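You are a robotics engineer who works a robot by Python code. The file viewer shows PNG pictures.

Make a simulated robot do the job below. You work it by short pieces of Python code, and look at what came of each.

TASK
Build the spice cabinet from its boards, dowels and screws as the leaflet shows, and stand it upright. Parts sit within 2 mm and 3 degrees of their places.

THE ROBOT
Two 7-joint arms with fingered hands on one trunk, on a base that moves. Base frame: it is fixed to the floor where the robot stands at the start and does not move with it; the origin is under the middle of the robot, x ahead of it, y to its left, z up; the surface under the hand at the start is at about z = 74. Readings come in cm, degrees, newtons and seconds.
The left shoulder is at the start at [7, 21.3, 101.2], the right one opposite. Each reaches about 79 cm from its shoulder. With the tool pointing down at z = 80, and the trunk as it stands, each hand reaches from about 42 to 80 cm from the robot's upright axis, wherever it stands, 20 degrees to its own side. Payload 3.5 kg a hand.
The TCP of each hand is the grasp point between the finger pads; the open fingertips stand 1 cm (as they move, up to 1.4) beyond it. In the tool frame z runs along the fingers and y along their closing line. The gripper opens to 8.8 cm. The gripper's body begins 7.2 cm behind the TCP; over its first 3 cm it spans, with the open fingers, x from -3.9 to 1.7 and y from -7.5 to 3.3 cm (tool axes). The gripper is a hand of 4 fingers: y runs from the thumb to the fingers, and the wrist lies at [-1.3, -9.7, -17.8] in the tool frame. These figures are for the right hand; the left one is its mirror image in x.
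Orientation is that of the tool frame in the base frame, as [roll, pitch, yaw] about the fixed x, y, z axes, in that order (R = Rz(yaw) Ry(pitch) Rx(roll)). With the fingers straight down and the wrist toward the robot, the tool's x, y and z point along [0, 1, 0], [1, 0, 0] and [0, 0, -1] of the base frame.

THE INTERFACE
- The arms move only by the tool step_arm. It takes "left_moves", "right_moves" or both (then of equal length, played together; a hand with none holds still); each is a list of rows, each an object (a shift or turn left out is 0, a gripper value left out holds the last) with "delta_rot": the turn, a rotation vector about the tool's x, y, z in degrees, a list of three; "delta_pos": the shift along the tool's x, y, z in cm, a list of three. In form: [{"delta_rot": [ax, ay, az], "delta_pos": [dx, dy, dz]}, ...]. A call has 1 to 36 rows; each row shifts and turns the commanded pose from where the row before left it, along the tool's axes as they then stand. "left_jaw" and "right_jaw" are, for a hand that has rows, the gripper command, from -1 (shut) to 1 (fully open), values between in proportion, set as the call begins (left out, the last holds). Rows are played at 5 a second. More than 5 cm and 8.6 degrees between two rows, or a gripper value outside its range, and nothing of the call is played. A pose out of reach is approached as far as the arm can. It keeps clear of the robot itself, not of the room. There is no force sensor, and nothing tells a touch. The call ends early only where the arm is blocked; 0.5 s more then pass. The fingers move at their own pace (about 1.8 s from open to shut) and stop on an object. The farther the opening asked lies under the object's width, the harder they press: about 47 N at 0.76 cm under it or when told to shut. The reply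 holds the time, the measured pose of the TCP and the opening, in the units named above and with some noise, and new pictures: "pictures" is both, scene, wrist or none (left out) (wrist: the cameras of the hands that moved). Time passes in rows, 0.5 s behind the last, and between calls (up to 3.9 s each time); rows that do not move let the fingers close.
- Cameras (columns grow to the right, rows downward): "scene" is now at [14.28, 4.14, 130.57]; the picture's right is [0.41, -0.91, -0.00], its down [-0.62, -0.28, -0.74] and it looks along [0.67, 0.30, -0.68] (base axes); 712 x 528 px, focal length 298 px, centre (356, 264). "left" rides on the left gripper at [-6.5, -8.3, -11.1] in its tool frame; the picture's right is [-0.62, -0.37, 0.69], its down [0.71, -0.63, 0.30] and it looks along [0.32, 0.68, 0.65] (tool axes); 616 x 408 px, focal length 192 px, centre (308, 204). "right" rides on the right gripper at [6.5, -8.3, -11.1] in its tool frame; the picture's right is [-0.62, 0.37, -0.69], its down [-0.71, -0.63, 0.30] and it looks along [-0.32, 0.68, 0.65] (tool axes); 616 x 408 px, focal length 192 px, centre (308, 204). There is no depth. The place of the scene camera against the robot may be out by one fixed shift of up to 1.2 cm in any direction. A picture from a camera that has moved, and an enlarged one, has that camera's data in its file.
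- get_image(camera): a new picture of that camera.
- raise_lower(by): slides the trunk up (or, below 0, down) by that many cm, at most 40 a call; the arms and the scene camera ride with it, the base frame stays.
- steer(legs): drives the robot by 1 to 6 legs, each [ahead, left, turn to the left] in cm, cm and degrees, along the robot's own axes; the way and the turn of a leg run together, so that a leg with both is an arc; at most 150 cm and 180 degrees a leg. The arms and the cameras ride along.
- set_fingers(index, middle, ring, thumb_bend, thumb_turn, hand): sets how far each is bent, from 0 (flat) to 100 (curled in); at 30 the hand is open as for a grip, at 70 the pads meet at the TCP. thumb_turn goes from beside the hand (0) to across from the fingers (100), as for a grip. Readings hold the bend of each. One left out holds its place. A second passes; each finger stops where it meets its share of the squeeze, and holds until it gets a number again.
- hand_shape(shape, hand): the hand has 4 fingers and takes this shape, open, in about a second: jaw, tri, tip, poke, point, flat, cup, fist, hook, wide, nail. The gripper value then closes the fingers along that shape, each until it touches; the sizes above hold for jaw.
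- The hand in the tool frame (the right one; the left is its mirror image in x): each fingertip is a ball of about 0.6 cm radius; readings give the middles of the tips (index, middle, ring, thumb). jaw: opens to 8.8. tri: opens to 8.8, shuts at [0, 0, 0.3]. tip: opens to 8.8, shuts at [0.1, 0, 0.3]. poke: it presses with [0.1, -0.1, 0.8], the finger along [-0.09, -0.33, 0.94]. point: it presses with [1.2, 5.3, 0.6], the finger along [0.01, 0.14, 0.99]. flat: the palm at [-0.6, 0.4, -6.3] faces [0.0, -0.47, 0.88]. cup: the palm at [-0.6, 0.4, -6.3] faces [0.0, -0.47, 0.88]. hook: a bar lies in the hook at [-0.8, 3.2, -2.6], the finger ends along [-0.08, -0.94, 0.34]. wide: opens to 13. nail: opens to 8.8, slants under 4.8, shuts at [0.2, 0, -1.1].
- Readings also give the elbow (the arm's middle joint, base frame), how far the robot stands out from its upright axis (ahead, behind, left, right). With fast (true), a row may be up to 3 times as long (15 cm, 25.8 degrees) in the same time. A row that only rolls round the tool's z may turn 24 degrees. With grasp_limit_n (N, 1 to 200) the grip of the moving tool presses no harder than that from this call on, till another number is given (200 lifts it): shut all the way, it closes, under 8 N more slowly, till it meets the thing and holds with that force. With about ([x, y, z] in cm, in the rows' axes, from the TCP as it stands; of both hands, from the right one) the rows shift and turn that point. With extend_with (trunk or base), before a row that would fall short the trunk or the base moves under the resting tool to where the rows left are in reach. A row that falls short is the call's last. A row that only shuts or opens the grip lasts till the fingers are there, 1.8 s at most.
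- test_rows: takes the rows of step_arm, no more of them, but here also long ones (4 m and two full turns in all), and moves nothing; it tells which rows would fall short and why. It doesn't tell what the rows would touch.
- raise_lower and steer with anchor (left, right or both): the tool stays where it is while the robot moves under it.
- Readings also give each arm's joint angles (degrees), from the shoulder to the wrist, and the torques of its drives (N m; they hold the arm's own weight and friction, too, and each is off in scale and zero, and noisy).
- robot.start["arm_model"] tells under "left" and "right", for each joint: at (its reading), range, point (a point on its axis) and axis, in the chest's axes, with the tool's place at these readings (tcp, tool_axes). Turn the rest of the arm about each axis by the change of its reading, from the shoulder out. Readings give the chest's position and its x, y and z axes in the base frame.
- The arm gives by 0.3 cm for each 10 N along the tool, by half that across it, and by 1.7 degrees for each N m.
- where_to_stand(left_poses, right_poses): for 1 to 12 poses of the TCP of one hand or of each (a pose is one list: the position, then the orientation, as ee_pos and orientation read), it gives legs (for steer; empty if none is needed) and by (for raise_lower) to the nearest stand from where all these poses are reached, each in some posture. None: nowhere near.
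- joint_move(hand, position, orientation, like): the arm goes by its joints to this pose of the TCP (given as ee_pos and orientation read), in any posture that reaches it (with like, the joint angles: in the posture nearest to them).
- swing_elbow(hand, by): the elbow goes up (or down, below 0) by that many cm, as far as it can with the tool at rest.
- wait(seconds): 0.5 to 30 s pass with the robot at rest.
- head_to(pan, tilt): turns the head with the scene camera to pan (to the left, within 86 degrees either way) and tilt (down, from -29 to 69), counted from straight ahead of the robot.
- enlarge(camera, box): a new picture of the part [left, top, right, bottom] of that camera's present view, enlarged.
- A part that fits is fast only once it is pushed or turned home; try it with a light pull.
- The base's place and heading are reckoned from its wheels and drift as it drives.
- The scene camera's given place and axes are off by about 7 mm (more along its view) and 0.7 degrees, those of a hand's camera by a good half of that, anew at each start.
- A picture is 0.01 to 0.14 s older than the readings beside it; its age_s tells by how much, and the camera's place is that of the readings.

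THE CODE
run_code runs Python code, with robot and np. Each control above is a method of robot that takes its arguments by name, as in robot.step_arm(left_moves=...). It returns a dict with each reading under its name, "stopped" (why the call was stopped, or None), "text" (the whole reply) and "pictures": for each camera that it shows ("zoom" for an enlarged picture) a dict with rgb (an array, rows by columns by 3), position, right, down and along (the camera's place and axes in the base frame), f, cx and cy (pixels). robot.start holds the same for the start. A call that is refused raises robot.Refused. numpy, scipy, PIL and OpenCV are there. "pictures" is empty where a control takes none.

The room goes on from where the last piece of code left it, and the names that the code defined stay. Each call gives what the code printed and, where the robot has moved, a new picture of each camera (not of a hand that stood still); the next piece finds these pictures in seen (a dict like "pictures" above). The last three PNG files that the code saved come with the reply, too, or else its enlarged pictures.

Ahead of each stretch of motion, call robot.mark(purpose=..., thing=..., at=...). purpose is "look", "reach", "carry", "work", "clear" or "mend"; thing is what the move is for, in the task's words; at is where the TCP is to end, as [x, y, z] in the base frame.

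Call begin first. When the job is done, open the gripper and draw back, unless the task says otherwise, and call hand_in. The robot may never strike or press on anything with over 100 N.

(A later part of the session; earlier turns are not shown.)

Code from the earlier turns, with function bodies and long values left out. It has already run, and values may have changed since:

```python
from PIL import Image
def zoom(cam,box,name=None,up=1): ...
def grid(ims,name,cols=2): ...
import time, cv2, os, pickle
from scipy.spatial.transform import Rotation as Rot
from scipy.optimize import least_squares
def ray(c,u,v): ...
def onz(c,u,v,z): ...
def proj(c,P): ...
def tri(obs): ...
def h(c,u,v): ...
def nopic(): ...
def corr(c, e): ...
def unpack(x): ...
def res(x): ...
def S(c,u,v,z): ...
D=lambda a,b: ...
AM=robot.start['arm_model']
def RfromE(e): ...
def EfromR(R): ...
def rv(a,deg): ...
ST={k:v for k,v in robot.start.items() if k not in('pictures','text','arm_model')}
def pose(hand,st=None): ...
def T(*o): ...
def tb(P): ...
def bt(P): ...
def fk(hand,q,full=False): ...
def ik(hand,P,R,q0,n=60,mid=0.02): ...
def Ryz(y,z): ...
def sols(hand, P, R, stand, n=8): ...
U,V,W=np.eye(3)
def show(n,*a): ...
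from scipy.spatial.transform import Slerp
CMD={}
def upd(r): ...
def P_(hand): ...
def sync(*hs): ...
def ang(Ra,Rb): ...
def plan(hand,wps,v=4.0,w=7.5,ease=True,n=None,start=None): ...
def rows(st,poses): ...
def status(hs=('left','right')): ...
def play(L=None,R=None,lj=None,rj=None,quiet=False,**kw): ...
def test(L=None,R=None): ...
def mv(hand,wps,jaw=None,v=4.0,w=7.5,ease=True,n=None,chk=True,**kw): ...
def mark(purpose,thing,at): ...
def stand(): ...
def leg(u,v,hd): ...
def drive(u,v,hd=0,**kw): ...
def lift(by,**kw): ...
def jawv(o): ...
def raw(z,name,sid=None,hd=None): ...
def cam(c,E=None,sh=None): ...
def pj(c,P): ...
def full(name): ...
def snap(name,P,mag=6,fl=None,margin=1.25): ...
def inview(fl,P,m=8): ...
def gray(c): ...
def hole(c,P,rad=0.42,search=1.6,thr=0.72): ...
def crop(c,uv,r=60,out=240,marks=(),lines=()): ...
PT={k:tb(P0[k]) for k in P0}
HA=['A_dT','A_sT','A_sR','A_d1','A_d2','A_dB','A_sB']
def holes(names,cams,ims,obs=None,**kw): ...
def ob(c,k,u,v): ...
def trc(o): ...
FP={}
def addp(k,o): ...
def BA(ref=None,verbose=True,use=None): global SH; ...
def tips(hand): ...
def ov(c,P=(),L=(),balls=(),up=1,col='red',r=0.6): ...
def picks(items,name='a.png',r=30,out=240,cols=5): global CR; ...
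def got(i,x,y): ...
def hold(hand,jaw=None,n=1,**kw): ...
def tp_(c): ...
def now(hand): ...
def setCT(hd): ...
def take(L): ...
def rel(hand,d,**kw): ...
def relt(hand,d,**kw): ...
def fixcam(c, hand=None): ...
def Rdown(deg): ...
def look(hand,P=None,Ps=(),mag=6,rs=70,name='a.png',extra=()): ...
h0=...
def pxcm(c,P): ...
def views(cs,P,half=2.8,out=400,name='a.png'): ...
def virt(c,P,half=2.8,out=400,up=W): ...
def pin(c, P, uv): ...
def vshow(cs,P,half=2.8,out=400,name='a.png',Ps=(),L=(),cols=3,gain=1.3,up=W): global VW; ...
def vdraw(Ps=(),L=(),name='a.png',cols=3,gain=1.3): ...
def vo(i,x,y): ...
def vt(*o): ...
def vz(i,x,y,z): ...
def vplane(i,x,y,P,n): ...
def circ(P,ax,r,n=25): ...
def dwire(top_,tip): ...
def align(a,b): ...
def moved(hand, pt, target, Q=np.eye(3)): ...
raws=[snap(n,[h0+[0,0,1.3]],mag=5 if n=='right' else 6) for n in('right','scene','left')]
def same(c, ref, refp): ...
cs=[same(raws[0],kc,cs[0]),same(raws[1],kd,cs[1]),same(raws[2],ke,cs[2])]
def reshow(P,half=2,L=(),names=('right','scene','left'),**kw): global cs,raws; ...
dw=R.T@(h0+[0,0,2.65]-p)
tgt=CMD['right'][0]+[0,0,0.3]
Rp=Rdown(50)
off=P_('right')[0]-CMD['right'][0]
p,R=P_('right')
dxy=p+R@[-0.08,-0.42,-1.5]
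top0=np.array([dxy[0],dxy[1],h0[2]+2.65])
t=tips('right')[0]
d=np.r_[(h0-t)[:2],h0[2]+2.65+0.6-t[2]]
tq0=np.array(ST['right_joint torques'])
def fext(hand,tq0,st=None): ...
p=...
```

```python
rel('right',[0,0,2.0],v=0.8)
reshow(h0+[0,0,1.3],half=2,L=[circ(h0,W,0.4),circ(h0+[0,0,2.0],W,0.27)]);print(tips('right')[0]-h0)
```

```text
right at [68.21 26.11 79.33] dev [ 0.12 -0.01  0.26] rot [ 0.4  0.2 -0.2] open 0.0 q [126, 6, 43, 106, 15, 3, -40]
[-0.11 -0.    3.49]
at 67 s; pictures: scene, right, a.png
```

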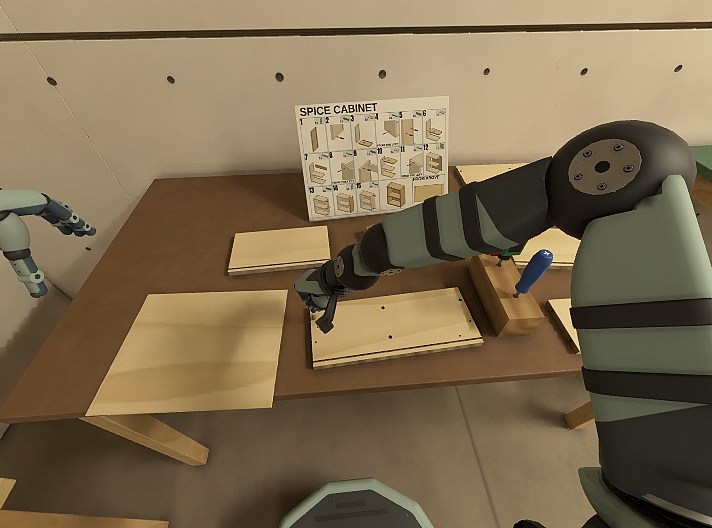

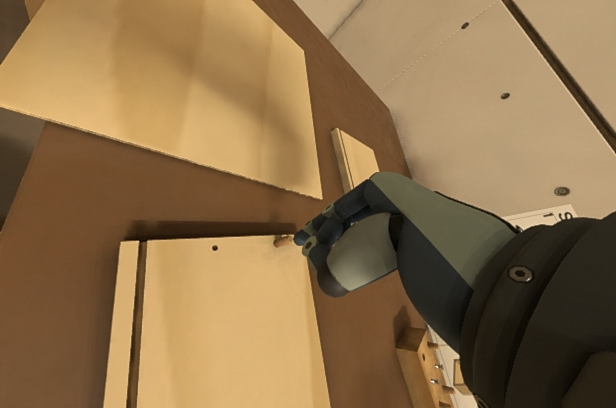

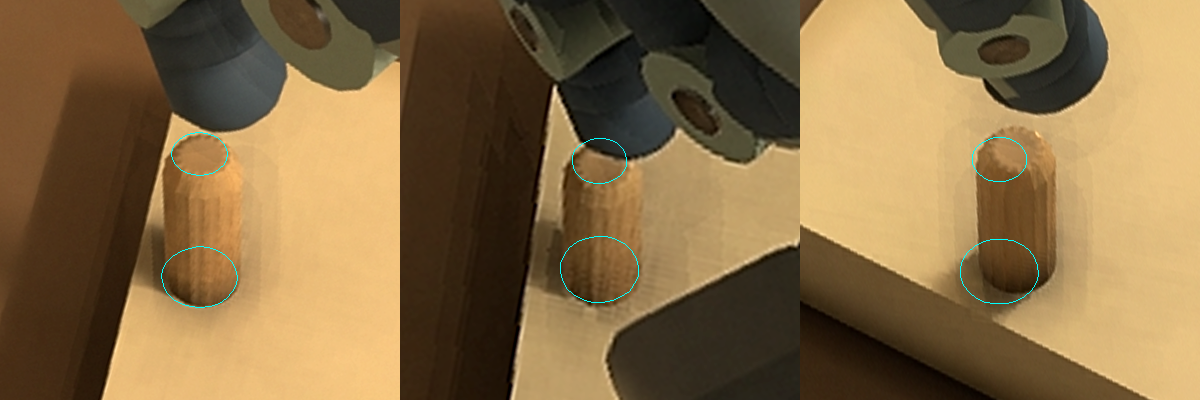

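```python
from scipy.ndimage import map_coordinates
def corners(o,R,d): return np.array([o+R@(np.array([i,j,k])*d) for i in(0,1) for j in(0,1) for k in(0,1)])
def bedges(o,R,d,eye=None):
    out=[];d=np.array(d,float)
    for a in range(3):
        b,c=(a+1)%3,(a+2)%3
        for i in(0,1):
            for j in(0,1):
                q=np.zeros(3);q[b]=i*d[b];q[c]=j*d[c];p1=o+R@q;p2=p1+R[:,a]*d[a]
                if eye is not None:
                    e=eye-p1;e=e/np.linalg.norm(e)
                    if max(e@R[:,b]*(2*i-1),e@R[:,c]*(2*j-1))<0.03: continue
                out.append((p1,p2,(a,i,j)))
    return out
def prep(c):
    if 'g' not in c: c['g']=cv2.GaussianBlur(np.sqrt(c['rgb'].astype(np.float32)*255),(0,0),0.9)
    return c['g']
def findedge(c,p1,p2,scm,step=0.5,thr=3.0):
    g=prep(c);n=max(3,int(np.linalg.norm(p2-p1)/step));t=(np.arange(n)+0.5)/n;P=p1+np.outer(t,p2-p1);k=cam(c)
    dep=(P-k['position'])@k['along'];ok=dep>3;P=P[ok];t=t[ok];dep=dep[ok]
    if len(P)<2: return []
    uv=proj(k,P);dv=proj(k,P+(p2-p1)*1e-3)-uv;dv/=np.linalg.norm(dv,axis=1)[:,None];nr=dv[:,::-1]*[1,-1];out=[]
    for i in range(len(P)):
        s=max(2.5,scm*c['f']/dep[i]);x=np.arange(-s-1,s+1.01,0.5)
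        q=uv[i]+x[:,None,None]*nr[i]+np.array([-2,0,2.])[None,:,None]*dv[i]
        if q[...,0].min()<1 or q[...,1].min()<1 or q[...,0].max()>g.shape[1]-2 or q[...,1].max()>g.shape[0]-2: continue
        pr=np.stack([map_coordinates(g[...,j],[q[...,1],q[...,0]],order=1).mean(1) for j in range(3)],1)
        gr=np.linalg.norm(pr[2:]-pr[:-2],axis=1)/np.sqrt(3);j=int(np.argmax(gr*np.exp(-0.5*(x[1:-1]/s)**2)))
        if j<1 or j>len(gr)-2 or gr[j]<thr or gr[j]<gr[j-1] or gr[j]<gr[j+1]: continue
        sub=0.5*(gr[j-1]-gr[j+1])/(gr[j-1]-2*gr[j]+gr[j+1]-1e-9);e=uv[i]+(x[j+1]+0.5*sub)*nr[i]
        a,b=pr[0],pr[-1]
        if min(a[0]/(a[2]+1),b[0]/(b[2]+1))<1.12: continue   # skip the robot's grey and green parts
        out.append((t[i],e,nr[i],dep[i]/c['f']))
    return out
def fitmodel(cams,model,x0,sig,searches=(0.5,0.25,0.12,0.08),use=None,shift=0,verbose=True,extra=None):
    # model(x)-> list of boxes (o,R,d); shift: sd (cm) of a free picture shift per camera
    x=np.array(x0,float);nx=len(x);sh=np.zeros(2*len(cams));sig=np.array(sig,float)
    for s in searches:
        M=[]
        for ci,c in enumerate(cams):
            cc=dict(c);prep(c);cc['g']=c['g'];cc['cx']+=sh[2*ci];cc['cy']+=sh[2*ci+1];eye=cam(c)['position'];bx=model(x)
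            for bi,b in enumerate(bx):
                for p1,p2,key in bedges(*b,eye):
                    if use and not use(ci,bi,key): continue
                    f=findedge(cc,p1,p2,s)
                    f=[a for a in f if not any(hidden(eye,p1+a[0]*(p2-p1),ob_) for bj,ob_ in enumerate(bx) if bj!=bi)]
                    if len(f)>=2: M.append((ci,bi,key,np.array([a[0] for a in f]),np.array([a[1] for a in f]),np.array([a[2] for a in f]),np.array([a[3] for a in f])))
        K=[cam(c) for c in cams];sc=np.array([np.median(np.concatenate([m[6] for m in M if m[0]==ci] or [[0.03]])) for ci in range(len(cams))])
        def res(y):
            ed=[{k:(a,b) for a,b,k in bedges(*bb)} for bb in model(y[:nx])];r=[]
            for ci,bi,key,t,e,nr,k in M:
                a,b=ed[bi][key];r.append(((proj(K[ci],a+np.outer(t,b-a))+y[nx+2*ci:nx+2*ci+2]-e)*nr).sum(1)*k/max(0.02,s/5))
            r.append((y[:nx]-x0)/sig);r.append(y[nx:]*np.repeat(sc,2)/max(shift,1e-5))
            if extra: r.append(extra(y[:nx]))
            return np.concatenate(r)
        so=least_squares(res,np.r_[x,sh],loss='cauchy');x=so.x[:nx];sh=so.x[nx:]
    n=sum(len(m[3]) for m in M);r=so.fun[:n]*max(0.02,s/5)
    if verbose: print('fit',x,'n',n,'inl',(np.abs(r)<0.04).sum(),'sd',np.sqrt(np.diag(np.linalg.pinv(so.jac.T@so.jac)))[:nx]*3,'shift',sh*np.repeat(sc,2) if shift else '')
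    fitmodel.sh=sh
    return x
def hidden(eye,p,b):
    o,R,d=b;a=R.T@(eye-o);q=R.T@(p-o);v=q-a
    with np.errstate(divide='ignore',invalid='ignore'):
        t1=(0.03-a)/v;t2=(np.array(d)-0.03-a)/v
    lo=np.minimum(t1,t2).max();hi=np.maximum(t1,t2).min();return lo<hi and lo<1 and hi>0
def wires(c,boxes): return [np.array([a,b]) for bb in boxes for a,b,k in bedges(*bb,cam(c)['position'])]
def boxview(cams,boxes,name='a.png',cols=2,scale=0.8):
    ims=[]
    for c in cams:
        im=ov(c,L=wires(c,boxes));ims.append(im.resize((int(im.width*scale),int(im.height*scale)),Image.LANCZOS))
    grid(ims,name,min(cols,len(ims)))
def Rz(d): return Rot.from_rotvec([0,0,np.radians(d)]).as_matrix()
ZT=74.05
def flat(x): return [(np.array([x[0],x[1],x[6] if len(x)>6 else ZT]),Rz(x[2]),np.array(x[3:6]))]   # origin: near right corner; dims along u, v, z
mark('clear','dowel',[66,5,92])
mv('right',[CMD['right'][0]+[0,-1,4],([66,8,93],Rdown(30))])
fs=full('scene')
def initflat(px,d,z):
    a,b=[onz(cam(fs),*p,z) for p in px];return [a[0],a[1],np.degrees(np.arctan2(-(b-a)[0],(b-a)[1]))]+list(d)
xL=initflat([(330,261),(228,271)],(13.7,24.6,1.6),ZT+1.6);xK=initflat([(273,407),(86,415)],(25.8,31.6,0.3),ZT+0.3);xA=initflat([(482,338),(313,362)],(13.8,33.6,1.6),ZT+1.6)
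cL=snap('scene',corners(*flat(xL)[0]));cK=snap('scene',corners(*flat(xK)[0]));cA=snap('scene',corners(*flat(xA)[0]))
sg=[1,1,3,0.5,0.5,0.2]
xL=fitmodel([cL],flat,xL,sg);xK=fitmodel([cK],flat,xK,sg,searches=(0.6,0.3,0.1));xA=fitmodel([cA],flat,xA,sg)
grid([ov(c,L=wires(c,flat(x))).resize((534,396)) for c,x in((cL,xL),(cK,xK),(cA,xA))],'a.png',3)
```

```text
right at [66.01  7.94 93.  ] dev [ 0.01 -0.06  0.  ] rot [ 0.1 -0.2  0. ] open 0.0 q [157, 35, 36, 123, 31, -10, -35]
fit [84.23 22.29  2.69 13.05 24.62  2.15] n 195 inl 195 sd [0.02 0.01 0.06 0.02 0.02 0.02] shift 
fit [51.45 33.84 -2.47 26.13 31.31  0.01] n 274 inl 269 sd [0.01 0.01 0.04 0.03 0.08 0.04] shift 
fit [60.41 -6.96  3.63 13.8  33.36  2.54] n 184 inl 184 sd [0.01 0.02 0.03 1.5  0.03 0.02] shift
at 69 s; pictures: scene, right, a.png
```

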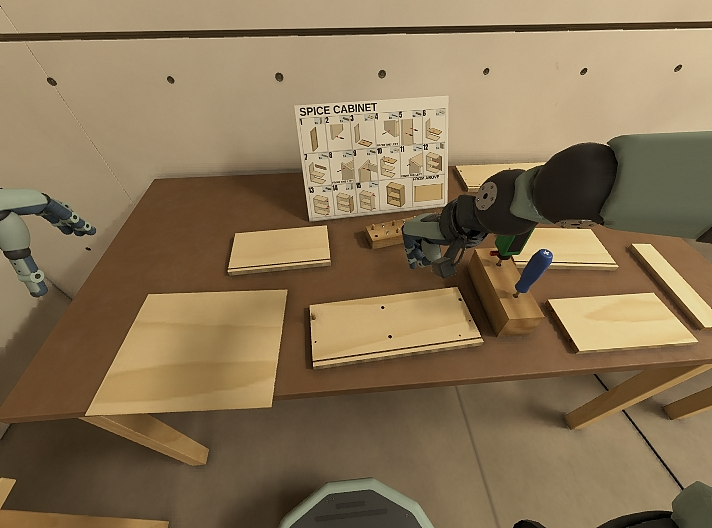

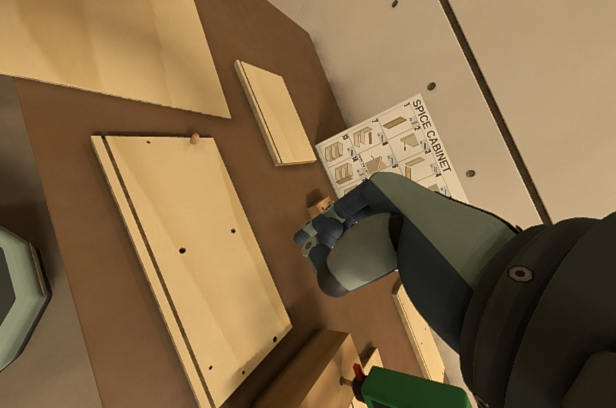

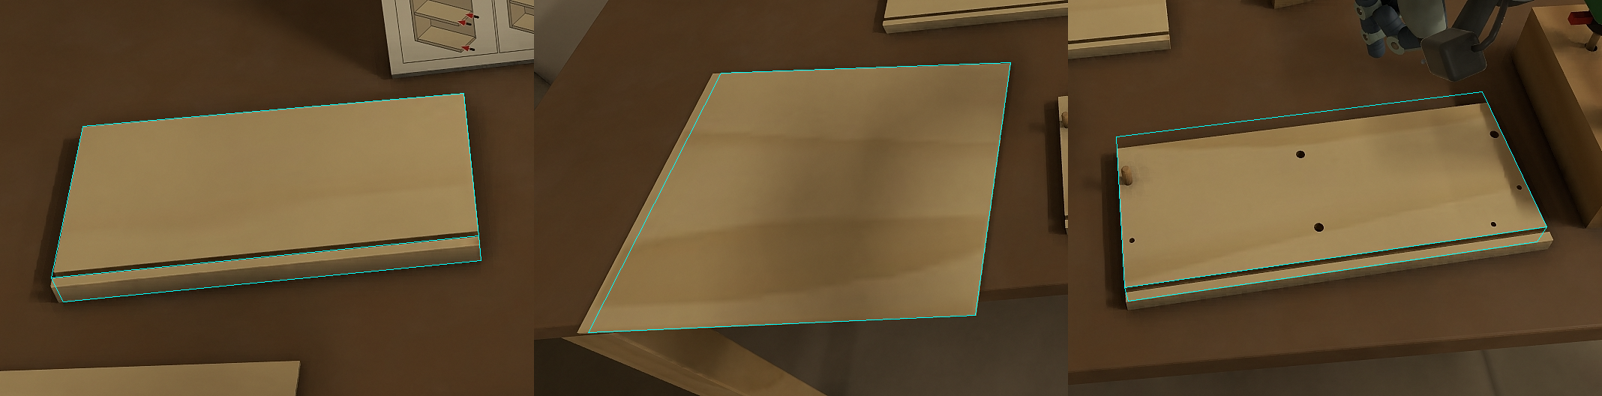

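```python
ims=[];holes([k for k in HA if k!='A_dB'],['right'],ims);BA()
for k in HA: print(k,PT[k])
ZT=PT['A_d1'][2]-1.6;print(ZT)
sg=[1,1,3,0.5,0.5,0.001]
def cams_for(P,names=('scene','right','left'),margin=1.25):
    out=[]
    for n in names:
        fl=full(n);Q=[p for p in P if inview(fl,p,0)]
        if len(Q)>=2: out.append(snap(n,np.array(Q),fl=fl,margin=margin))
    return out
xA=[59.5,-7.2,3.6,13.8,33.6,1.6];csA=cams_for(corners(*flat(xA)[0]),('scene','right'))
xA=fitmodel(csA,flat,xA,sg,searches=(0.6,0.3,0.12,0.08),use=lambda ci,bi,k:k!=(1,1,0),shift=0.05)
xL=[84.0,22.3,2.7,13.7,24.6,1.6];csL=cams_for(corners(*flat(xL)[0]))
xL=fitmodel(csL,flat,xL,sg,searches=(0.6,0.3,0.12,0.08),use=lambda ci,bi,k:k!=(1,1,0),shift=0.05)
xK=[51.5,33.8,-2.5,26,31.8,0.3];csK=cams_for(corners(*flat(xK)[0]),('scene','left'))
xK=fitmodel(csK,flat,xK,sg,searches=(0.8,0.3,0.12),shift=0.1)
o,R,d=flat(xA)[0]
for k in HA: q=R.T@(PT[k]-o);print(k,'Y %.2f Z %.2f'%(d[0]-q[0],d[1]-q[1]))
grid([ov(c,L=wires(c,flat(x))).resize((534,396)) for cc_,x in((csA,xA),(csL[:2],xL),(csK,xK)) for c in cc_],'a.png',3)
```

```text
scene [ 0.22  0.04 -0.63] [ 0.22 -0.21 -0.08] sd [0.24 0.37 0.39] [0.14 0.16 0.1 ]
right [-0.05 -0.03 -0.32] [ 0.07 -0.18  0.2 ] sd [0.03 0.05 0.11] [0.06 0.06 0.11]
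left [-0.02  0.52  0.12] [-0.72 -0.08 -0.  ] sd [0.16 0.19 0.14] [0.2  0.17 0.14]
SH [-0.66 -0.28  0.49] stands {0: [-0.1, 0.61, 0.17]} rms 0.97 bad [('right', 1, '@m1', np.float64(3.3)), ('right', 1, 'rk_nl.2', np.float64(3.7)), ('left', 1, 'A_dB', np.float64(3.1))]
A_dT [69.9  -6.12 75.57]
A_sT [64.39 -6.47 75.57]
A_sR [61.23 -3.2  75.57]
A_d1 [69.36 11.43 75.57]
A_d2 [62.24 11.   75.57]
A_dB [67.99 26.46 75.57]
A_sB [62.45 26.11 75.58]
73.9745153003
fit [59.82 -7.63  3.45 14.14 34.31  1.6 ] n 336 inl 333 sd [0.04 0.15 0.03 0.02 0.03 0.  ] shift [ 0.04  0.33 -0.46 -0.05]
fit [84.35 22.29  2.5  13.87 25.1   1.6 ] n 507 inl 470 sd [0.08 0.08 0.04 0.04 0.03 0.  ] shift [-0.09  0.1  -0.19 -0.09  0.12  0.1 ]
fit [51.16 33.97 -2.71 26.14 32.26  0.3 ] n 492 inl 401 sd [0.05 0.07 0.05 0.08 0.04 0.  ] shift [-0.13 -0.   -0.05 -0.01]
A_dT Y 3.99 Z 33.41
A_sT Y 9.51 Z 33.43
A_sR Y 12.47 Z 29.97
A_d1 Y 3.47 Z 15.86
A_d2 Y 10.60 Z 15.86
A_dB Y 3.93 Z 0.78
A_sB Y 9.48 Z 0.79
at 69 s; pictures: a.png
```

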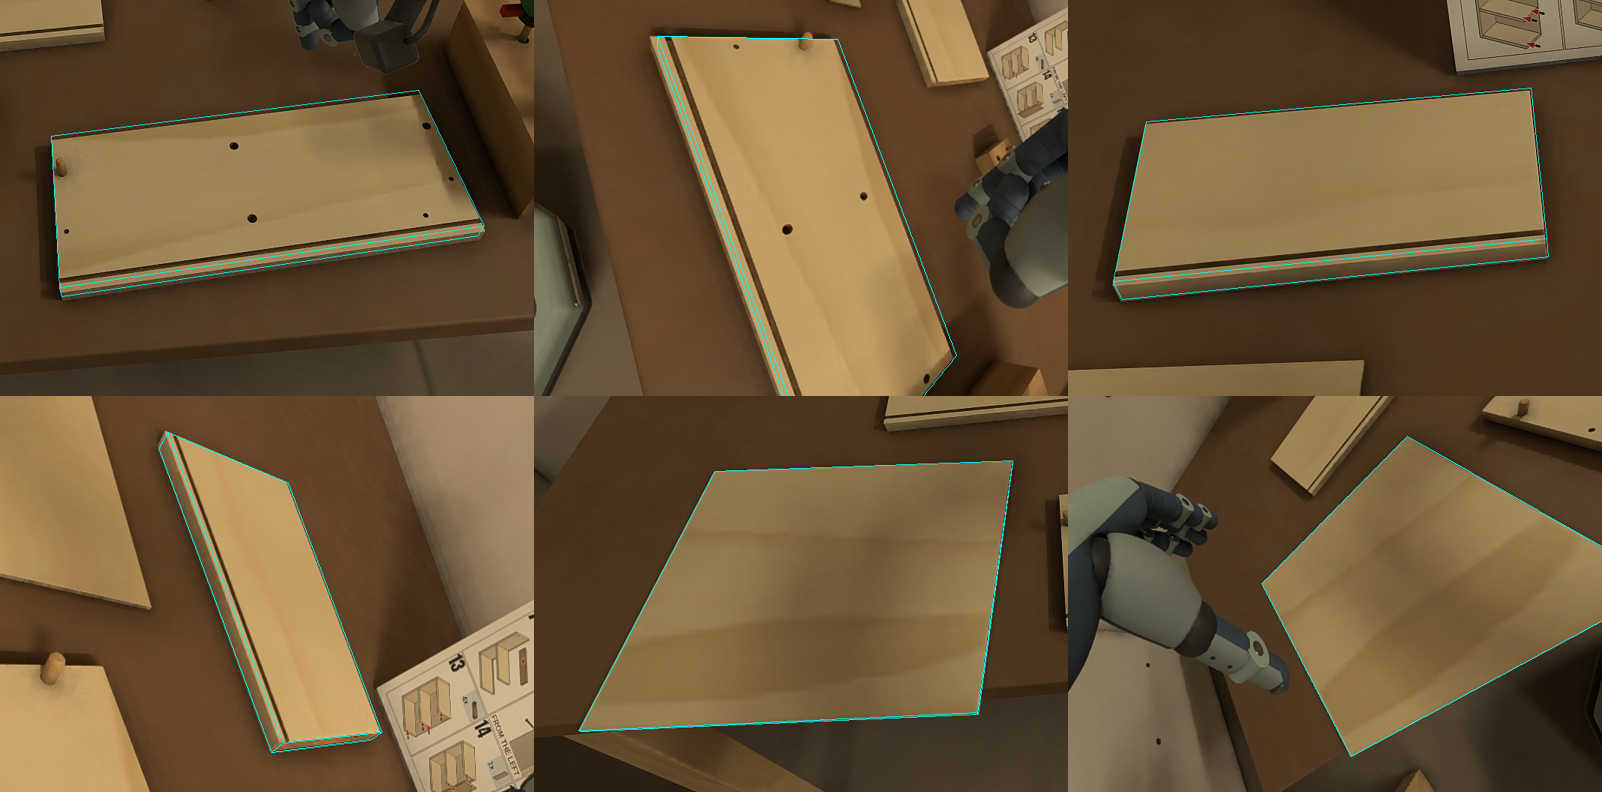

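```python
def ortho(c,o,ex,ey,rx,ry,s=25):
    xs=np.arange(rx[0],rx[1],1/s);ys=np.arange(ry[0],ry[1],1/s);X,Y=np.meshgrid(xs,ys)
    uv=pj(c,(o+X[...,None]*ex+Y[...,None]*ey).reshape(-1,3)).astype(np.float32).reshape(*X.shape,2)
    return cv2.remap(c['rgb'],uv[...,0],uv[...,1],cv2.INTER_CUBIC),xs,ys
def peaks(pr,xs,thr=2.5):
    g=np.gradient(cv2.GaussianBlur(pr.astype(np.float32)[:,None],(0,0),1)[:,0]);a=np.abs(g)
    return [(round(float(xs[i]+(xs[1]-xs[0])*0.5*(a[i-1]-a[i+1])/(a[i-1]-2*a[i]+a[i+1])),2),int(g[i])) for i in range(1,len(a)-1) if a[i]>thr and a[i]>=a[i-1] and a[i]>a[i+1]]
eZ=PT['A_dT']-PT['A_dB'];eZ[2]=0;eZ/=np.linalg.norm(eZ);eY=np.cross(eZ,W);print(eZ,eY)
for c in csA:
    im,xs,ys=ortho(c,PT['A_dB'],eZ,eY,(-2,35),(-5,13));g=im.mean(2)
    for a in(3,10,25): print(c['name'],'Y at',a,peaks(g[:,(xs>a)&(xs<a+2)].mean(1),ys))
    print('Z',peaks(g[(ys>1.5)&(ys<3.5)].mean(0),xs))
for k in HA: print(k,(PT[k]-PT['A_dB'])@np.c_[eY,eZ])
o,R,d=flat(xL)[0]
for c in csL:
    im,xs,ys=ortho(c,o+[0,0,1.6],R[:,1],R[:,0],(-2,27),(-3,16));g=im.mean(2)
    print(c['name'],'L1 u',peaks(g[:,(xs>10)&(xs<14)].mean(1),ys),'v',peaks(g[(ys>5)&(ys<8)].mean(0),xs))
e=o+R@[7,0,0.8]
c1=snap('right',[o,o+R@[14,0,0]]);im,xs,ys=ortho(c1,o,R[:,0],-W,(-1,15),(-2.5,1),60);Image.fromarray(np.clip(im*1.5,0,255).astype(np.uint8)).save('a.png')
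```

```text
[ 0.06 -1.    0.  ] [-1.   -0.06  0.  ]
scene Y at 3 [(-3.65, -3), (-3.5, 24), (-3.35, -3), (9.43, -35), (9.65, 4), (9.82, 28), (9.96, -2), (10.58, -21), (11.23, -7)]
scene Y at 10 [(-3.51, 27), (-3.36, -3), (9.28, 3), (9.42, -37), (9.64, 7), (9.8, 30), (10.57, -24), (11.22, -8)]
scene Y at 25 [(-3.69, -3), (-3.53, 25), (-3.39, -3), (9.25, 3), (9.39, -35), (9.6, 5), (9.78, 27), (9.92, -2), (10.54, -20), (11.19, -9)]
Z [(-0.75, 41), (32.08, -3), (33.42, -20)]
right Y at 3 [(-3.46, 19), (9.46, -29), (9.69, -3), (9.84, 32), (10.61, -21), (10.77, -11)]
right Y at 10 [(-3.46, 20), (9.44, -33), (9.67, -3), (9.83, 33), (10.6, -24), (10.76, -11)]
right Y at 25 [(-3.47, 19), (8.55, -2), (8.78, -2), (8.91, -2), (9.2, -2), (9.42, -17), (9.66, -2), (9.8, 11), (9.96, -3), (10.13, -2), (10.31, -2), (10.55, -3)]
Z [(-1.47, -4), (-0.8, 32), (-0.63, -3), (31.43, -3), (31.77, -3), (32.04, -3)]
A_dT [ 0.   32.63]
A_sT [ 5.52 32.66]
A_sR [ 8.49 29.21]
A_d1 [-0.49 15.08]
A_d2 [ 6.64 15.09]
A_dB [0. 0.]
A_sB [5.55 0.02]
scene L1 u [(-1.57, 10), (-0.31, 16), (0.4, -34), (0.86, 29), (1.0, -2), (13.57, 3), (13.72, -29), (13.86, 3)] v [(0.1, 37), (0.22, -3), (25.17, -33), (26.25, 4)]
right L1 u [(-1.74, 7), (-0.39, 14), (0.15, 2), (0.36, -27), (0.78, 23), (13.59, -17)] v [(-0.49, 15), (0.08, 19), (0.25, -3), (25.13, -21)]
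left L1 u [(-1.34, 8), (-0.32, 17), (-0.15, -2), (0.41, -26), (0.83, 28), (1.01, -2), (13.62, -20)] v [(-0.09, -2), (0.07, 32), (0.21, -4), (25.11, -30), (26.88, 3)]
at 69 s; pictures: a.png
```

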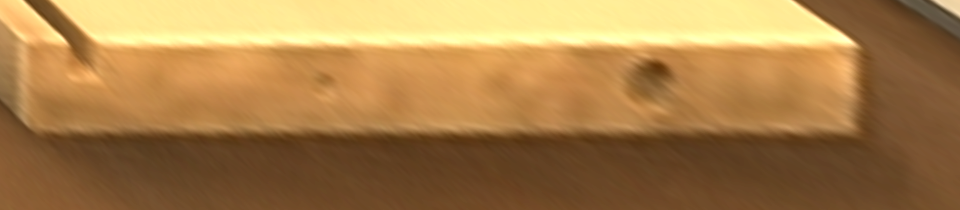

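```python
ZT=74.08
def follow(hand,poses,stand_,q0=None):
    Rc=Rz(stand_[2]);o=np.array([stand_[0]+0.3,stand_[1],stand_[3]]);rg=np.array(AM[hand]['range']);best=None
    starts=[q0] if q0 is not None else [s[1] for s in sols(hand,*poses[0],(o[0],o[1],stand_[2],o[2]),n=6)]
    for q in starts:
        mg=99;em=0;qs=[];el=[]
        for P,R in poses:
            q,ep,er,Ps=ik(hand,Rc.T@(np.array(P)-o),Rc.T@R,q,n=25);em=max(em,ep,er/3);mg=min(mg,(q-rg[:,0]).min(),(rg[:,1]-q).min());qs.append(q);el.append(Rc@Ps[3]+o)
        sc=mg if em<0.3 else -em
        if best is None or sc>best[0]: best=(round(sc,1),qs[0].round(),qs[-1].round(),el[0].round(),el[-1].round())
    return best
def arc(p0,R0,piv,axis,degs): return [(piv+rv(axis,a+1e-9)@(p0-piv),rv(axis,a+1e-9)@R0) for a in degs]
for st in[(20,22,0,101),(22,22,0,101)]:
    print('panel',st,follow('left',[([64,50,75],Rdown(0)),([64,65,75],Rdown(0))],st))
    for y0 in(-30,-45): print('drag',y0,follow('left',[([89,35,76.3],Rdown(y0)),([86,40,76.3],Rdown(y0+45)),([80,38,76.3],Rdown(y0+90)),([68,38,76.3],Rdown(y0+90))],st))
for hand,y,yaw in(('left',W,-90),('right',-W,-90)):
  for st in[(-5,20,0,101),(0,20,0,101),(5,20,0,101),(0,20,0,90),(0,40,0,101),(0,40,0,110),(0,55,0,110)]:
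    ps=arc(np.array([50,39,74.8]),Ryz(y,U),np.array([72,39,74.1]),V,range(0,91,15));ps+=[(np.array([70,32,101]),Rz(yaw/2)@ps[-1][1]),(np.array([67,26.4,98]),Rz(yaw)@ps[-1][1])]
    print(hand,st,follow(hand,ps,st))
nopic()
```

```text
panel (20, 22, 0, 101) (np.float64(14.4), array([ 97.,  73.,  77., 130.,  61.,  32., -41.]), array([ 99.,  92.,  76., 112.,  50.,  14., -75.]), array([ 38.,  71., 102.]), array([ 29.,  73., 101.]))
drag -30 (np.float64(11.7), array([103.,  15.,  45.,  54.,  23., -20., -59.]), array([126.,  -3.,  37., 107.,  65.,  -8.,  65.]), array([ 56.,  49., 106.]), array([ 52.,  40., 116.]))
drag -45 (np.float64(21.6), array([103.,  10.,  25.,  46.,  -3., -35., -52.]), array([127.,   1.,  38., 114.,  62.,   3.,  54.]), array([ 56.,  47., 105.]), array([ 52.,  42., 117.]))
panel (22, 22, 0, 101) (np.float64(9.8), array([110.,  74.,  61., 134.,  58.,  33., -38.]), array([111.,  97.,  65., 116.,  52.,  15., -76.]), array([ 39.,  71., 104.]), array([ 29.,  73., 100.]))
drag -30 (np.float64(13.2), array([114.,  -1.,  -1.,  64., -19., -16., -18.]), array([128.,  -5.,  36., 112.,  63.,  -8.,  70.]), array([ 57.,  43., 110.]), array([ 53.,  39., 117.]))
drag -45 (np.float64(21.5), array([108.,  12.,  23.,  57.,  -4., -29., -51.]), array([129.,   1.,  38., 119.,  63.,   4.,  59.]), array([ 57.,  48., 108.]), array([ 54.,  42., 118.]))
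left (-5, 20, 0, 101) (np.float64(-7.5), array([  17.,   24.,  118.,   73.,  -76.,  -23., -138.]), array([104.,  -3.,  41.,   3.,  -0., -91., -76.]), array([12., 51., 75.]), array([ 31.,  38., 106.]))
left (0, 20, 0, 101) (np.float64(-3.8), array([   9.,   28.,  120.,   86.,  -76.,  -26., -144.]), array([112.,   2.,  40.,  22.,  -0., -85., -78.]), array([13., 53., 74.]), array([ 35.,  41., 110.]))
left (5, 20, 0, 101) (np.float64(-30.7), array([  -0.,   31.,  122.,   95.,  -76.,  -30., -149.]), array([  26.,  -22.,  146.,  109.,   28.,  114., -171.]), array([14., 54., 74.]), array([26., 29., 78.]))
left (0, 20, 0, 90) (np.float64(-29.9), array([  16.,   41.,  114.,  113.,  -74.,  -10., -160.]), array([ 127.,    1.,  146.,    3.,   46.,   85., -171.]), array([15., 59., 67.]), array([ 29.,  40., 110.]))
left (0, 40, 0, 101) None
left (0, 40, 0, 110) None
left (0, 55, 0, 110) None
right (-5, 20, 0, 101) (np.float64(-30.9), array([ 58., -21.,  98.,  59.,  14.,  80.,  97.]), array([ 96., -17., 146.,  24.,   0., 114.,  87.]), array([25., 12., 87.]), array([ 29.,   9., 106.]))
right (0, 20, 0, 101) (np.float64(-32.2), array([ 55., -19.,  95.,  70.,  15.,  89., 100.]), array([108., -22., 146.,   3.,  -3., 106.,  95.]), array([29., 11., 86.]), array([ 32.,  11., 112.]))
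right (5, 20, 0, 101) (np.float64(-34.7), array([ 53., -20.,  81.,  77., -29.,  98.,  70.]), array([107., -22., 146.,  14.,  -7., 109., 113.]), array([33., 11., 85.]), array([ 37.,  11., 111.]))
right (0, 20, 0, 90) (np.float64(-32.3), array([ 61., -21.,  98.,  78., -24., 102.,  58.]), array([116., -22., 146.,   3.,  -2., 106.,  83.]), array([30., 12., 78.]), array([ 30.,  11., 104.]))
right (0, 40, 0, 101) (np.float64(-24.3), array([  9., -16., 130., 107., -83.,  48., -46.]), array([107.,  -9., 146.,   8.,  -3., 107.,  90.]), array([13., 29., 74.]), array([ 34.,  25., 112.]))
right (0, 40, 0, 110) (np.float64(-16.0), array([  90.,  -17.,   41.,   95.,   67.,   52., -147.]), array([105.,   9.,  37.,  24.,  -0., -82., -88.]), array([ 35.,  29., 108.]), array([ 36.,  16., 115.]))
right (0, 55, 0, 110) (np.float64(-12.8), array([ 100.,  -12.,   13.,  114.,   41.,   62., -143.]), array([ 105.,   23.,   34.,   25.,   -0.,  -89., -100.]), array([ 36.,  40., 112.]), array([ 34.,  24., 115.]))
at 69 s; pictures: n.png
```

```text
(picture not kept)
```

```python
def dens(ps,n=3):
    out=[ps[0]]
    for a,b in zip(ps[:-1],ps[1:]):
        g=Slerp([0,1],Rot.from_matrix([a[1],b[1]]))
        for t in np.arange(1,n+1)/n: out.append((np.array(a[0])*(1-t)+np.array(b[0])*t,g(t).as_matrix()))
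    return out
qn=np.array([110,10,45,80,40,-10,-20.])
def fmt(b): return 'None' if b is None else '%s q %s el %s'%(b[0],b[2].astype(int).tolist(),b[4].astype(int).tolist())
for hand,sv in(('left',15),('left',25),('right',50),('right',60)):
  for su,sz in((-8,101),(-8,88),(0,101),(0,88),(-14,88)):
    st=(su,sv,0,sz);ps=dens([(np.array([56,39,82.]),Rdown(0)),(np.array([44,39,75.]),Ryz(W,U)),(np.array([50,39,74.8]),Ryz(W,U))],5)
    print(hand,st,fmt(follow(hand,ps,st,qn)))
nopic()
```

```text
left (-8, 15, 0, 101) 6.0 q [22, 26, 119, 63, -76, -22, -126] el [11, 47, 76]
left (-8, 15, 0, 88) 5.8 q [32, 45, 110, 98, -73, -1, -142] el [12, 55, 69]
left (0, 15, 0, 101) 5.3 q [7, 34, 123, 85, -77, -25, -137] el [12, 51, 76]
left (0, 15, 0, 88) -1.2 q [17, 51, 116, 116, -76, -7, -153] el [14, 57, 69]
left (-14, 15, 0, 88) 7.0 q [43, 39, 104, 80, -72, 2, -132] el [10, 52, 70]
left (-8, 25, 0, 101) -8.8 q [82, -3, 8, 79, 6, 114, -3] el [28, 44, 94]
left (-8, 25, 0, 88) -9.3 q [106, 0, 13, 105, 8, 114, -5] el [28, 46, 94]
left (0, 25, 0, 101) -18.8 q [80, -4, 8, 98, 4, 114, -6] el [36, 44, 93]
left (0, 25, 0, 88) -52.1 q [142, -22, 49, 119, 83, -47, 68] el [25, 33, 108]
left (-14, 25, 0, 88) -3.8 q [104, 0, 13, 90, 13, 113, -1] el [22, 45, 92]
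right (-8, 50, 0, 101) -8.6 q [81, -6, 11, 77, 7, 114, -6] el [28, 32, 94]
right (-8, 50, 0, 88) -9.1 q [105, -2, 17, 103, 9, 114, -9] el [28, 30, 93]
right (0, 50, 0, 101) -50.1 q [-4, -22, -146, 88, 58, -35, 138] el [8, 38, 73]
right (0, 50, 0, 88) -54.6 q [18, -18, -146, 77, -83, -114, -10] el [18, 36, 62]
right (-14, 50, 0, 88) -3.7 q [103, -2, 18, 88, 15, 112, -3] el [22, 31, 92]
right (-8, 60, 0, 101) -9.1 q [82, 2, 1, 80, 4, 114, 3] el [28, 38, 94]
right (-8, 60, 0, 88) 5.8 q [32, 41, 109, 98, -73, -1, -147] el [13, 22, 68]
right (0, 60, 0, 101) -19.2 q [81, 2, 1, 99, 3, 114, 2] el [36, 38, 94]
right (0, 60, 0, 88) -21.7 q [106, 7, 5, 126, 10, 114, 4] el [36, 35, 93]
right (-14, 60, 0, 88) -4.0 q [105, 3, 3, 91, 9, 113, 7] el [22, 37, 93]
at 69 s; pictures: n.png
```

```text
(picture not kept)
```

```python
sync('left')
mark('reach','back panel',[64,50,75])
mv('left',[([64,50,79],Rdown(10)),[64,50,76]],v=4)
tqL=np.array(ST['left_joint torques']);print(tips('left')[:,2])
mv('left',[[64,50,74.7]],v=0.5);print(fext('left',tqL),tips('left')[:,2],ST['left_fingertips'])
mark('work','back panel',[64,65,75])
mv('left',[([64.4,55,74.7],Rdown(11))],v=1.5);print(fext('left',tqL))
nopic()
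```

```text
left at [64.   49.93 76.04] dev [-0.   -0.07  0.04] rot [ 0.  -0.1 -0.2] open 8.78 q [136, -9, -27, 133, -25, 29, -1]
[75.87 75.78 76.05 75.95]
left at [63.97 50.04 75.17] dev [-0.03  0.04  0.47] rot [ 0.1 -0.7 -0.2] open 8.72 q [134, -9, -26, 133, -25, 32, 0]
[-1.84 -0.06  8.58] [75.05 74.96 75.23 75.03] [[-0.49, 4.95, 0.18], [0.93, 4.94, 0.27], [2.32, 5.02, 0.0], [-0.03, -5.0, 0.08]]
left at [64.34 54.81 75.32] dev [-0.06 -0.19  0.62] rot [ 0.2 -0.7 -0.5] open 8.78 q [133, 0, -32, 128, -29, 28, -10]
[-0.76 -1.37  7.32]
at 75 s; pictures: scene, left, n.png
```

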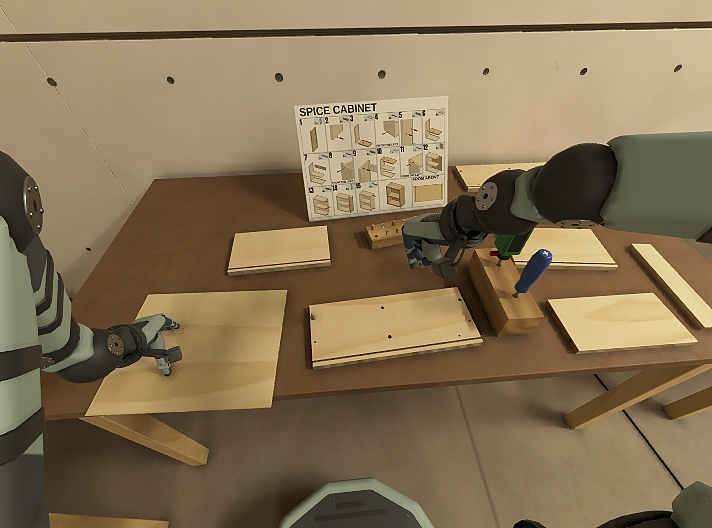

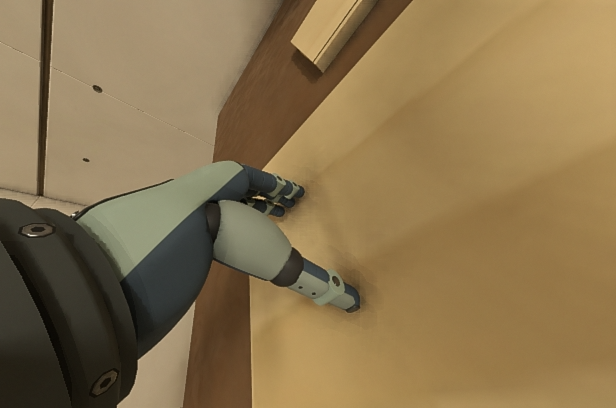

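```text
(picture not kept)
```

```python
mark('clear','back panel',[66,54,82])
rel('left',[2,0,6],v=3)
import itertools
res_=[]
t0=time.time()
for hand in('right','left'):
  for su,dv,sz,phi in itertools.product((-8,2),(-22,-10,5),(101,113),(-30,0,30)):
    sv=50+(21 if hand=='right' else -21)+dv*(1 if hand=='right' else -1);st=(su,sv,0,sz)
    Rp_=Ryz(-W,Rz(phi)@U);Q=Rz(-90)@rv(V,90)
    ps=dens([(np.array([52,50,100.]),Q@Rp_),(np.array([50,50,75.5]),Rp_)],6)
    b=follow(hand,ps,st,np.array([110,10,45,80,20,-10,-70. if hand=='right' else 60]))
    res_.append((b[0],hand,st,phi,b[1].astype(int).tolist(),b[2].astype(int).tolist()))
for hand in('right','left'):
    for r in sorted([r for r in res_ if r[1]==hand],key=lambda a:-a[0])[:7]: print(r)
print(time.time()-t0);nopic()
```

```text
left at [66.18 55.04 80.86] dev [-0.22  0.04  0.16] rot [ 0.2  0.  -0.1] open 8.78 q [143, -4, -34, 127, -28, 16, -6]
(np.float64(15.0), 'right', (2, 76, 0, 113), -30, [118, 28, 25, 55, 10, -97, -93], [91, -8, 17, 105, 67, 45, -112])
(np.float64(12.2), 'right', (2, 61, 0, 101), 0, [141, 29, 46, 84, 25, -62, -92], [114, -11, 35, 127, 68, 51, -128])
(np.float64(12.1), 'right', (2, 61, 0, 113), 0, [131, 31, 41, 93, 18, -47, -95], [90, -11, 27, 107, 61, 62, -138])
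(np.float64(10.5), 'right', (-8, 61, 0, 101), 0, [125, 12, 39, 43, 12, -81, -89], [119, -13, 19, 109, 30, 40, -156])
(np.float64(5.0), 'right', (-8, 61, 0, 113), 0, [118, 17, 38, 57, 10, -65, -94], [97, -18, 10, 91, 28, 44, -154])
(np.float64(4.2), 'right', (-8, 49, 0, 101), 0, [120, -3, 44, 32, 10, -80, -78], [111, -19, 39, 92, 51, 31, -157])
(np.float64(3.5), 'right', (2, 49, 0, 113), 0, [125, 17, 51, 88, 18, -40, -84], [83, -20, 43, 89, 71, 54, -146])
(np.float64(19.4), 'left', (2, 24, 0, 113), 0, [140, -4, 19, 94, 63, -39, 62], [77, 50, 33, 114, -40, 56, 90])
(np.float64(15.2), 'left', (-8, 24, 0, 113), 30, [134, 2, 24, 91, 62, -9, 81], [57, 37, 89, 88, 26, 73, 132])
(np.float64(8.6), 'left', (2, 24, 0, 101), 0, [151, -12, 9, 83, 66, -57, 43], [100, 67, 41, 134, 1, 60, 109])
(np.float64(8.4), 'left', (-8, 24, 0, 113), 0, [120, -15, -2, 55, 60, -58, 48], [77, 47, 50, 97, -9, 45, 110])
(np.float64(3.1), 'left', (-8, 24, 0, 101), 0, [125, -20, -24, 45, 50, -82, 42], [97, 55, 54, 114, 18, 47, 124])
(np.float64(-0.6), 'left', (-8, 39, 0, 113), 30, [128, -19, 31, 73, 71, -24, 84], [53, 12, 96, 73, 32, 84, 134])
(np.float64(-0.7), 'left', (2, 39, 0, 113), 0, [136, -22, 25, 77, 70, -56, 65], [75, 26, 49, 111, 6, 78, 132])
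17.20456838607788
at 76 s; pictures: scene, left, n.png
```

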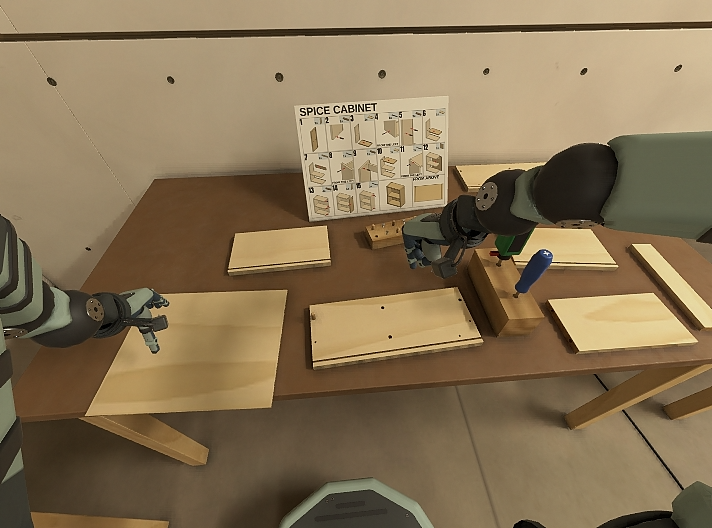

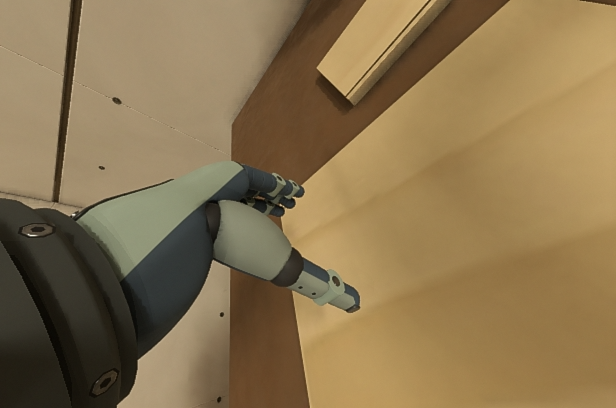

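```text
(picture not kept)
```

```python
for z in(0,20,45): print(z,onz(cam(fs),165,521,z),onz(cam(fs),15,480,z),onz(cam(fs),207,463,z),onz(cam(fs),350,481,z))
def two(c,yaw,half,gap,tilt=10,zt=None):
    # both hands at the ends of a board with centre c; yaw 0: long axis along v
    out={}
    for hd,s in(('left',1),('right',-1)):
        R=Rz(yaw)@rv(U,-s*tilt)@Rdown(0);out[hd]=(np.array(c,float)+Rz(yaw)@[0,s*(half+0.6+gap),0]-R@[0,0,0.15],R)
    return out
cL1=np.array([90.48,35.16,ZT+0.8]);g=two(cL1,2.5,12.5,0);print(g['left'][0],g['left'][1][:,2],g['right'][0],g['right'][1][:,2])
for hd in g: print(hd,fmt(follow(hd,[g[hd]],(24,31,0,101),qn)))
for st in[(16,9,45,101),(14,14,40,101),(12,20,30,101),(18,6,50,101),(10,14,35,101)]:
    g2=two([59.8,50,ZT+1.1],90,12.5,0)
    print(st,[fmt(follow(hd,[g2[hd]],st,qn)) for hd in g2])
    Rp_=Ryz(-W,U);ps=dens([(np.array([48,52,100.]),Rdown(90)),(np.array([50,52,75.2]),Rp_)],6)
    for sz in(101,113): print('   left pinch',sz,fmt(follow('left',ps,st[:3]+(sz,),np.array([110,10,45,80,20,-10,60.]))))
nopic()
```

```text
0 [41.95 83.5   0.  ] [ 58.18 140.65   0.  ] [57.31 73.57  0.  ] [47.25 21.53  0.  ]
20 [40.61 73.83 20.  ] [ 54.36 122.23  20.  ] [53.62 65.43 20.  ] [45.11 21.36 20.  ]
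45 [38.95 61.75 45.  ] [49.58 99.2  45.  ] [49.01 55.24 45.  ] [42.42 21.15 45.  ]
[89.91 48.27 75.03] [ 0.01 -0.17 -0.98] [91.05 22.05 75.03] [-0.01  0.17 -0.98]
left 46.9 q [109, 24, 43, 75, 28, 1, -26] el [58, 62, 108]
right 35.5 q [105, 13, 46, 66, 30, -2, -25] el [60, 5, 107]
(16, 9, 45, 101) ['17.8 q [120, -5, 46, 104, 66, 8, 61] el [28, 44, 114]', '15.3 q [89, 5, 36, 17, 2, -55, -54] el [57, 19, 98]']
   left pinch 101 9.6 q [91, 46, 59, 112, 7, 20, 93] el [8, 58, 100]
   left pinch 113 12.3 q [73, 38, 56, 94, -9, 17, 82] el [11, 57, 104]
(14, 14, 40, 101) ['14.0 q [122, -9, 46, 107, 68, 3, 71] el [30, 46, 115]', '17.9 q [90, 5, 38, 20, 3, -56, -58] el [56, 20, 99]']
   left pinch 101 8.5 q [90, 46, 58, 119, 7, 32, 96] el [10, 64, 100]
   left pinch 113 10.9 q [73, 38, 53, 101, -14, 27, 83] el [13, 62, 104]
(12, 20, 30, 101) ['12.1 q [124, -11, 46, 112, 69, -3, 85] el [33, 48, 115]', '-1.4 q [86, -4, 39, 9, 6, -64, -66] el [52, 23, 97]']
   left pinch 101 9.8 q [90, 49, 56, 128, 4, 47, 99] el [16, 70, 99]
   left pinch 113 12.2 q [72, 39, 46, 109, -25, 41, 82] el [18, 68, 104]
(18, 6, 50, 101) ['19.1 q [118, -3, 47, 101, 65, 10, 53] el [26, 43, 113]', '30.8 q [95, 12, 40, 33, 9, -45, -58] el [61, 17, 101]']
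   left pinch 101 9.1 q [90, 44, 62, 106, 9, 13, 90] el [7, 54, 100]
   left pinch 113 11.9 q [72, 36, 59, 89, -6, 9, 80] el [10, 53, 104]
(10, 14, 35, 101) ['15.4 q [120, -8, 44, 101, 68, 1, 68] el [28, 45, 114]', '-4.4 q [83, -3, 38, 3, 0, -65, -57] el [50, 20, 96]']
   left pinch 101 5.9 q [92, 46, 58, 116, 8, 32, 100] el [11, 64, 100]
   left pinch 113 10.0 q [74, 38, 53, 98, -13, 28, 88] el [13, 62, 105]
at 76 s; pictures: n.png
```

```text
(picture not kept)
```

```python
mark('reach','bottom board',[90.5,35,75])
drive(24,31,0);SID=2
upd(robot.hand_shape(shape='tip',hand='right'));upd(robot.hand_shape(shape='tip',hand='left'));sync()
def flat3(d,z=None): return lambda x:[(np.array([x[0],x[1],ZT if z is None else z])-Rz(x[2])@(np.array(d)*[.5,.5,0]),Rz(x[2]),np.array(d,float))]
mB=flat3((14,25,1.5))
c=snap('scene',corners(*mB([90.48,35.16,2.5])[0]))
xL=fitmodel([c],mB,[90.48,35.16,2.5],[1,1,2],searches=(0.6,0.3,0.12,0.08),use=lambda ci,bi,k:k not in((1,0,1),(1,1,0)))
cL1=np.array([xL[0],xL[1],ZT+0.8]);g=two(cL1,xL[2],12.5,1.1)
L=plan('left',[(g['left'][0]+[-5,3,7],g['left'][1]),g['left'][0]+[0,0,2.5]]);R=plan('right',[(g['right'][0]+[-5,0,9],g['right'][1]),g['right'][0]+[0,0,2.5]])
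if test(L,R): play(L,R,lj=1,rj=1)
print(ST['left_fingertips'],ST['right_fingertips'])
boxview([c],mB(xL),scale=0.6)
```

```text
stand [ 24.28  30.81   0.25 101.22] None
fit [90.55 35.2   2.61] n 140 inl 124 sd [0.02 0.02 0.11] shift 
test: every row is in reach
left at [89.69 49.41 77.61] dev [-0.21 -0.    0.08] rot [ 0.  -0.1 -0. ] open 8.59 q [121, -8, -16, 79, -21, -3, 19]
right at [91.18 21.17 77.38] dev [-0.02  0.18 -0.15] rot [ 0.  -0.1  0.4] open 8.71 q [113, 11, 35, 71, 22, -6, -17]
[[0.04, 4.82, 0.23], [0.81, -0.27, -3.99], [2.17, -0.59, -4.67], [-0.03, -5.0, 0.08]] [[-0.03, 4.92, 0.19], [-0.77, -0.36, -3.89], [-2.09, -0.67, -4.69], [-0.06, -4.98, 0.08]]
at 83 s; pictures: scene, right, left, a.png
```

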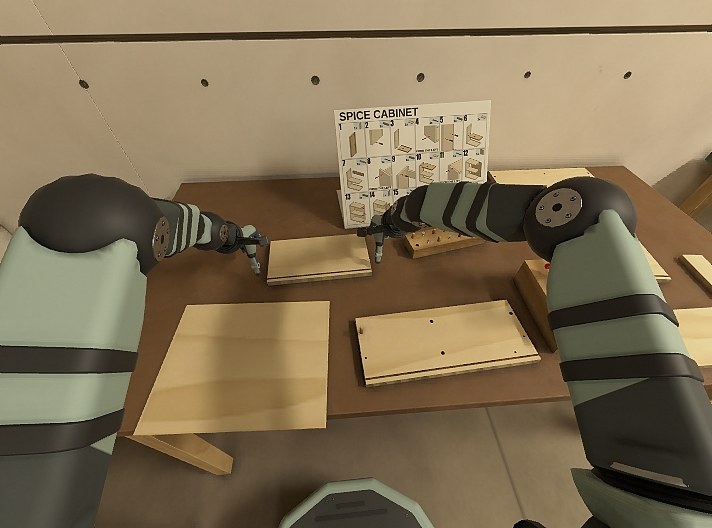

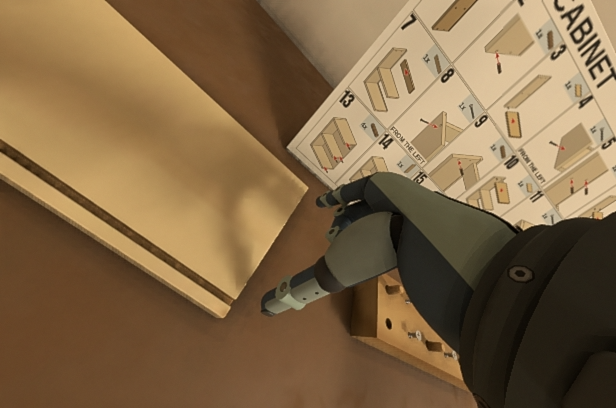

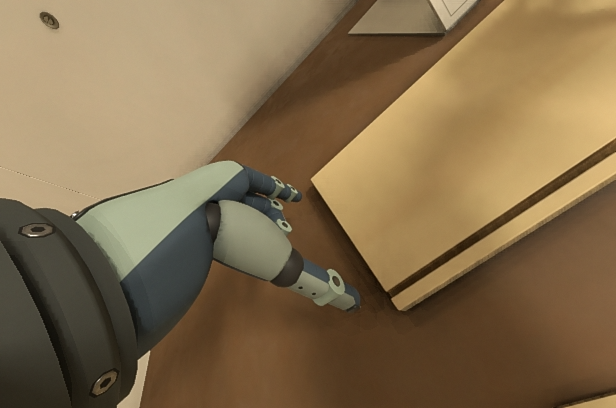

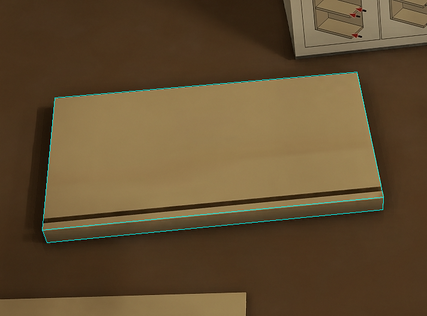

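```python
upd(robot.wait(seconds=0.5));sync()
C_=corners(*mB(xL)[0]);
for k,i in(('Lnr',1),('Lnl',3),('Lfr',5),('Lfl',7)): PT[k]=C_[i]
FP['@li']=tips('left')[0];PT['@li']=FP['@li']
it=[(snap('left',[PT[k]]),k,40) for k in('Lnl','Lfl')]+[(snap('left',[FP['@li']]),'@li',70)]+[(snap('right',[PT[k]]),k,40) for k in('Lnr','Lfr')]+[(c,k,15) for k in('Lnl','Lfl','Lnr','Lfr')]
picks(it)
```

```text
at 83 s; pictures: scene, a.png
```

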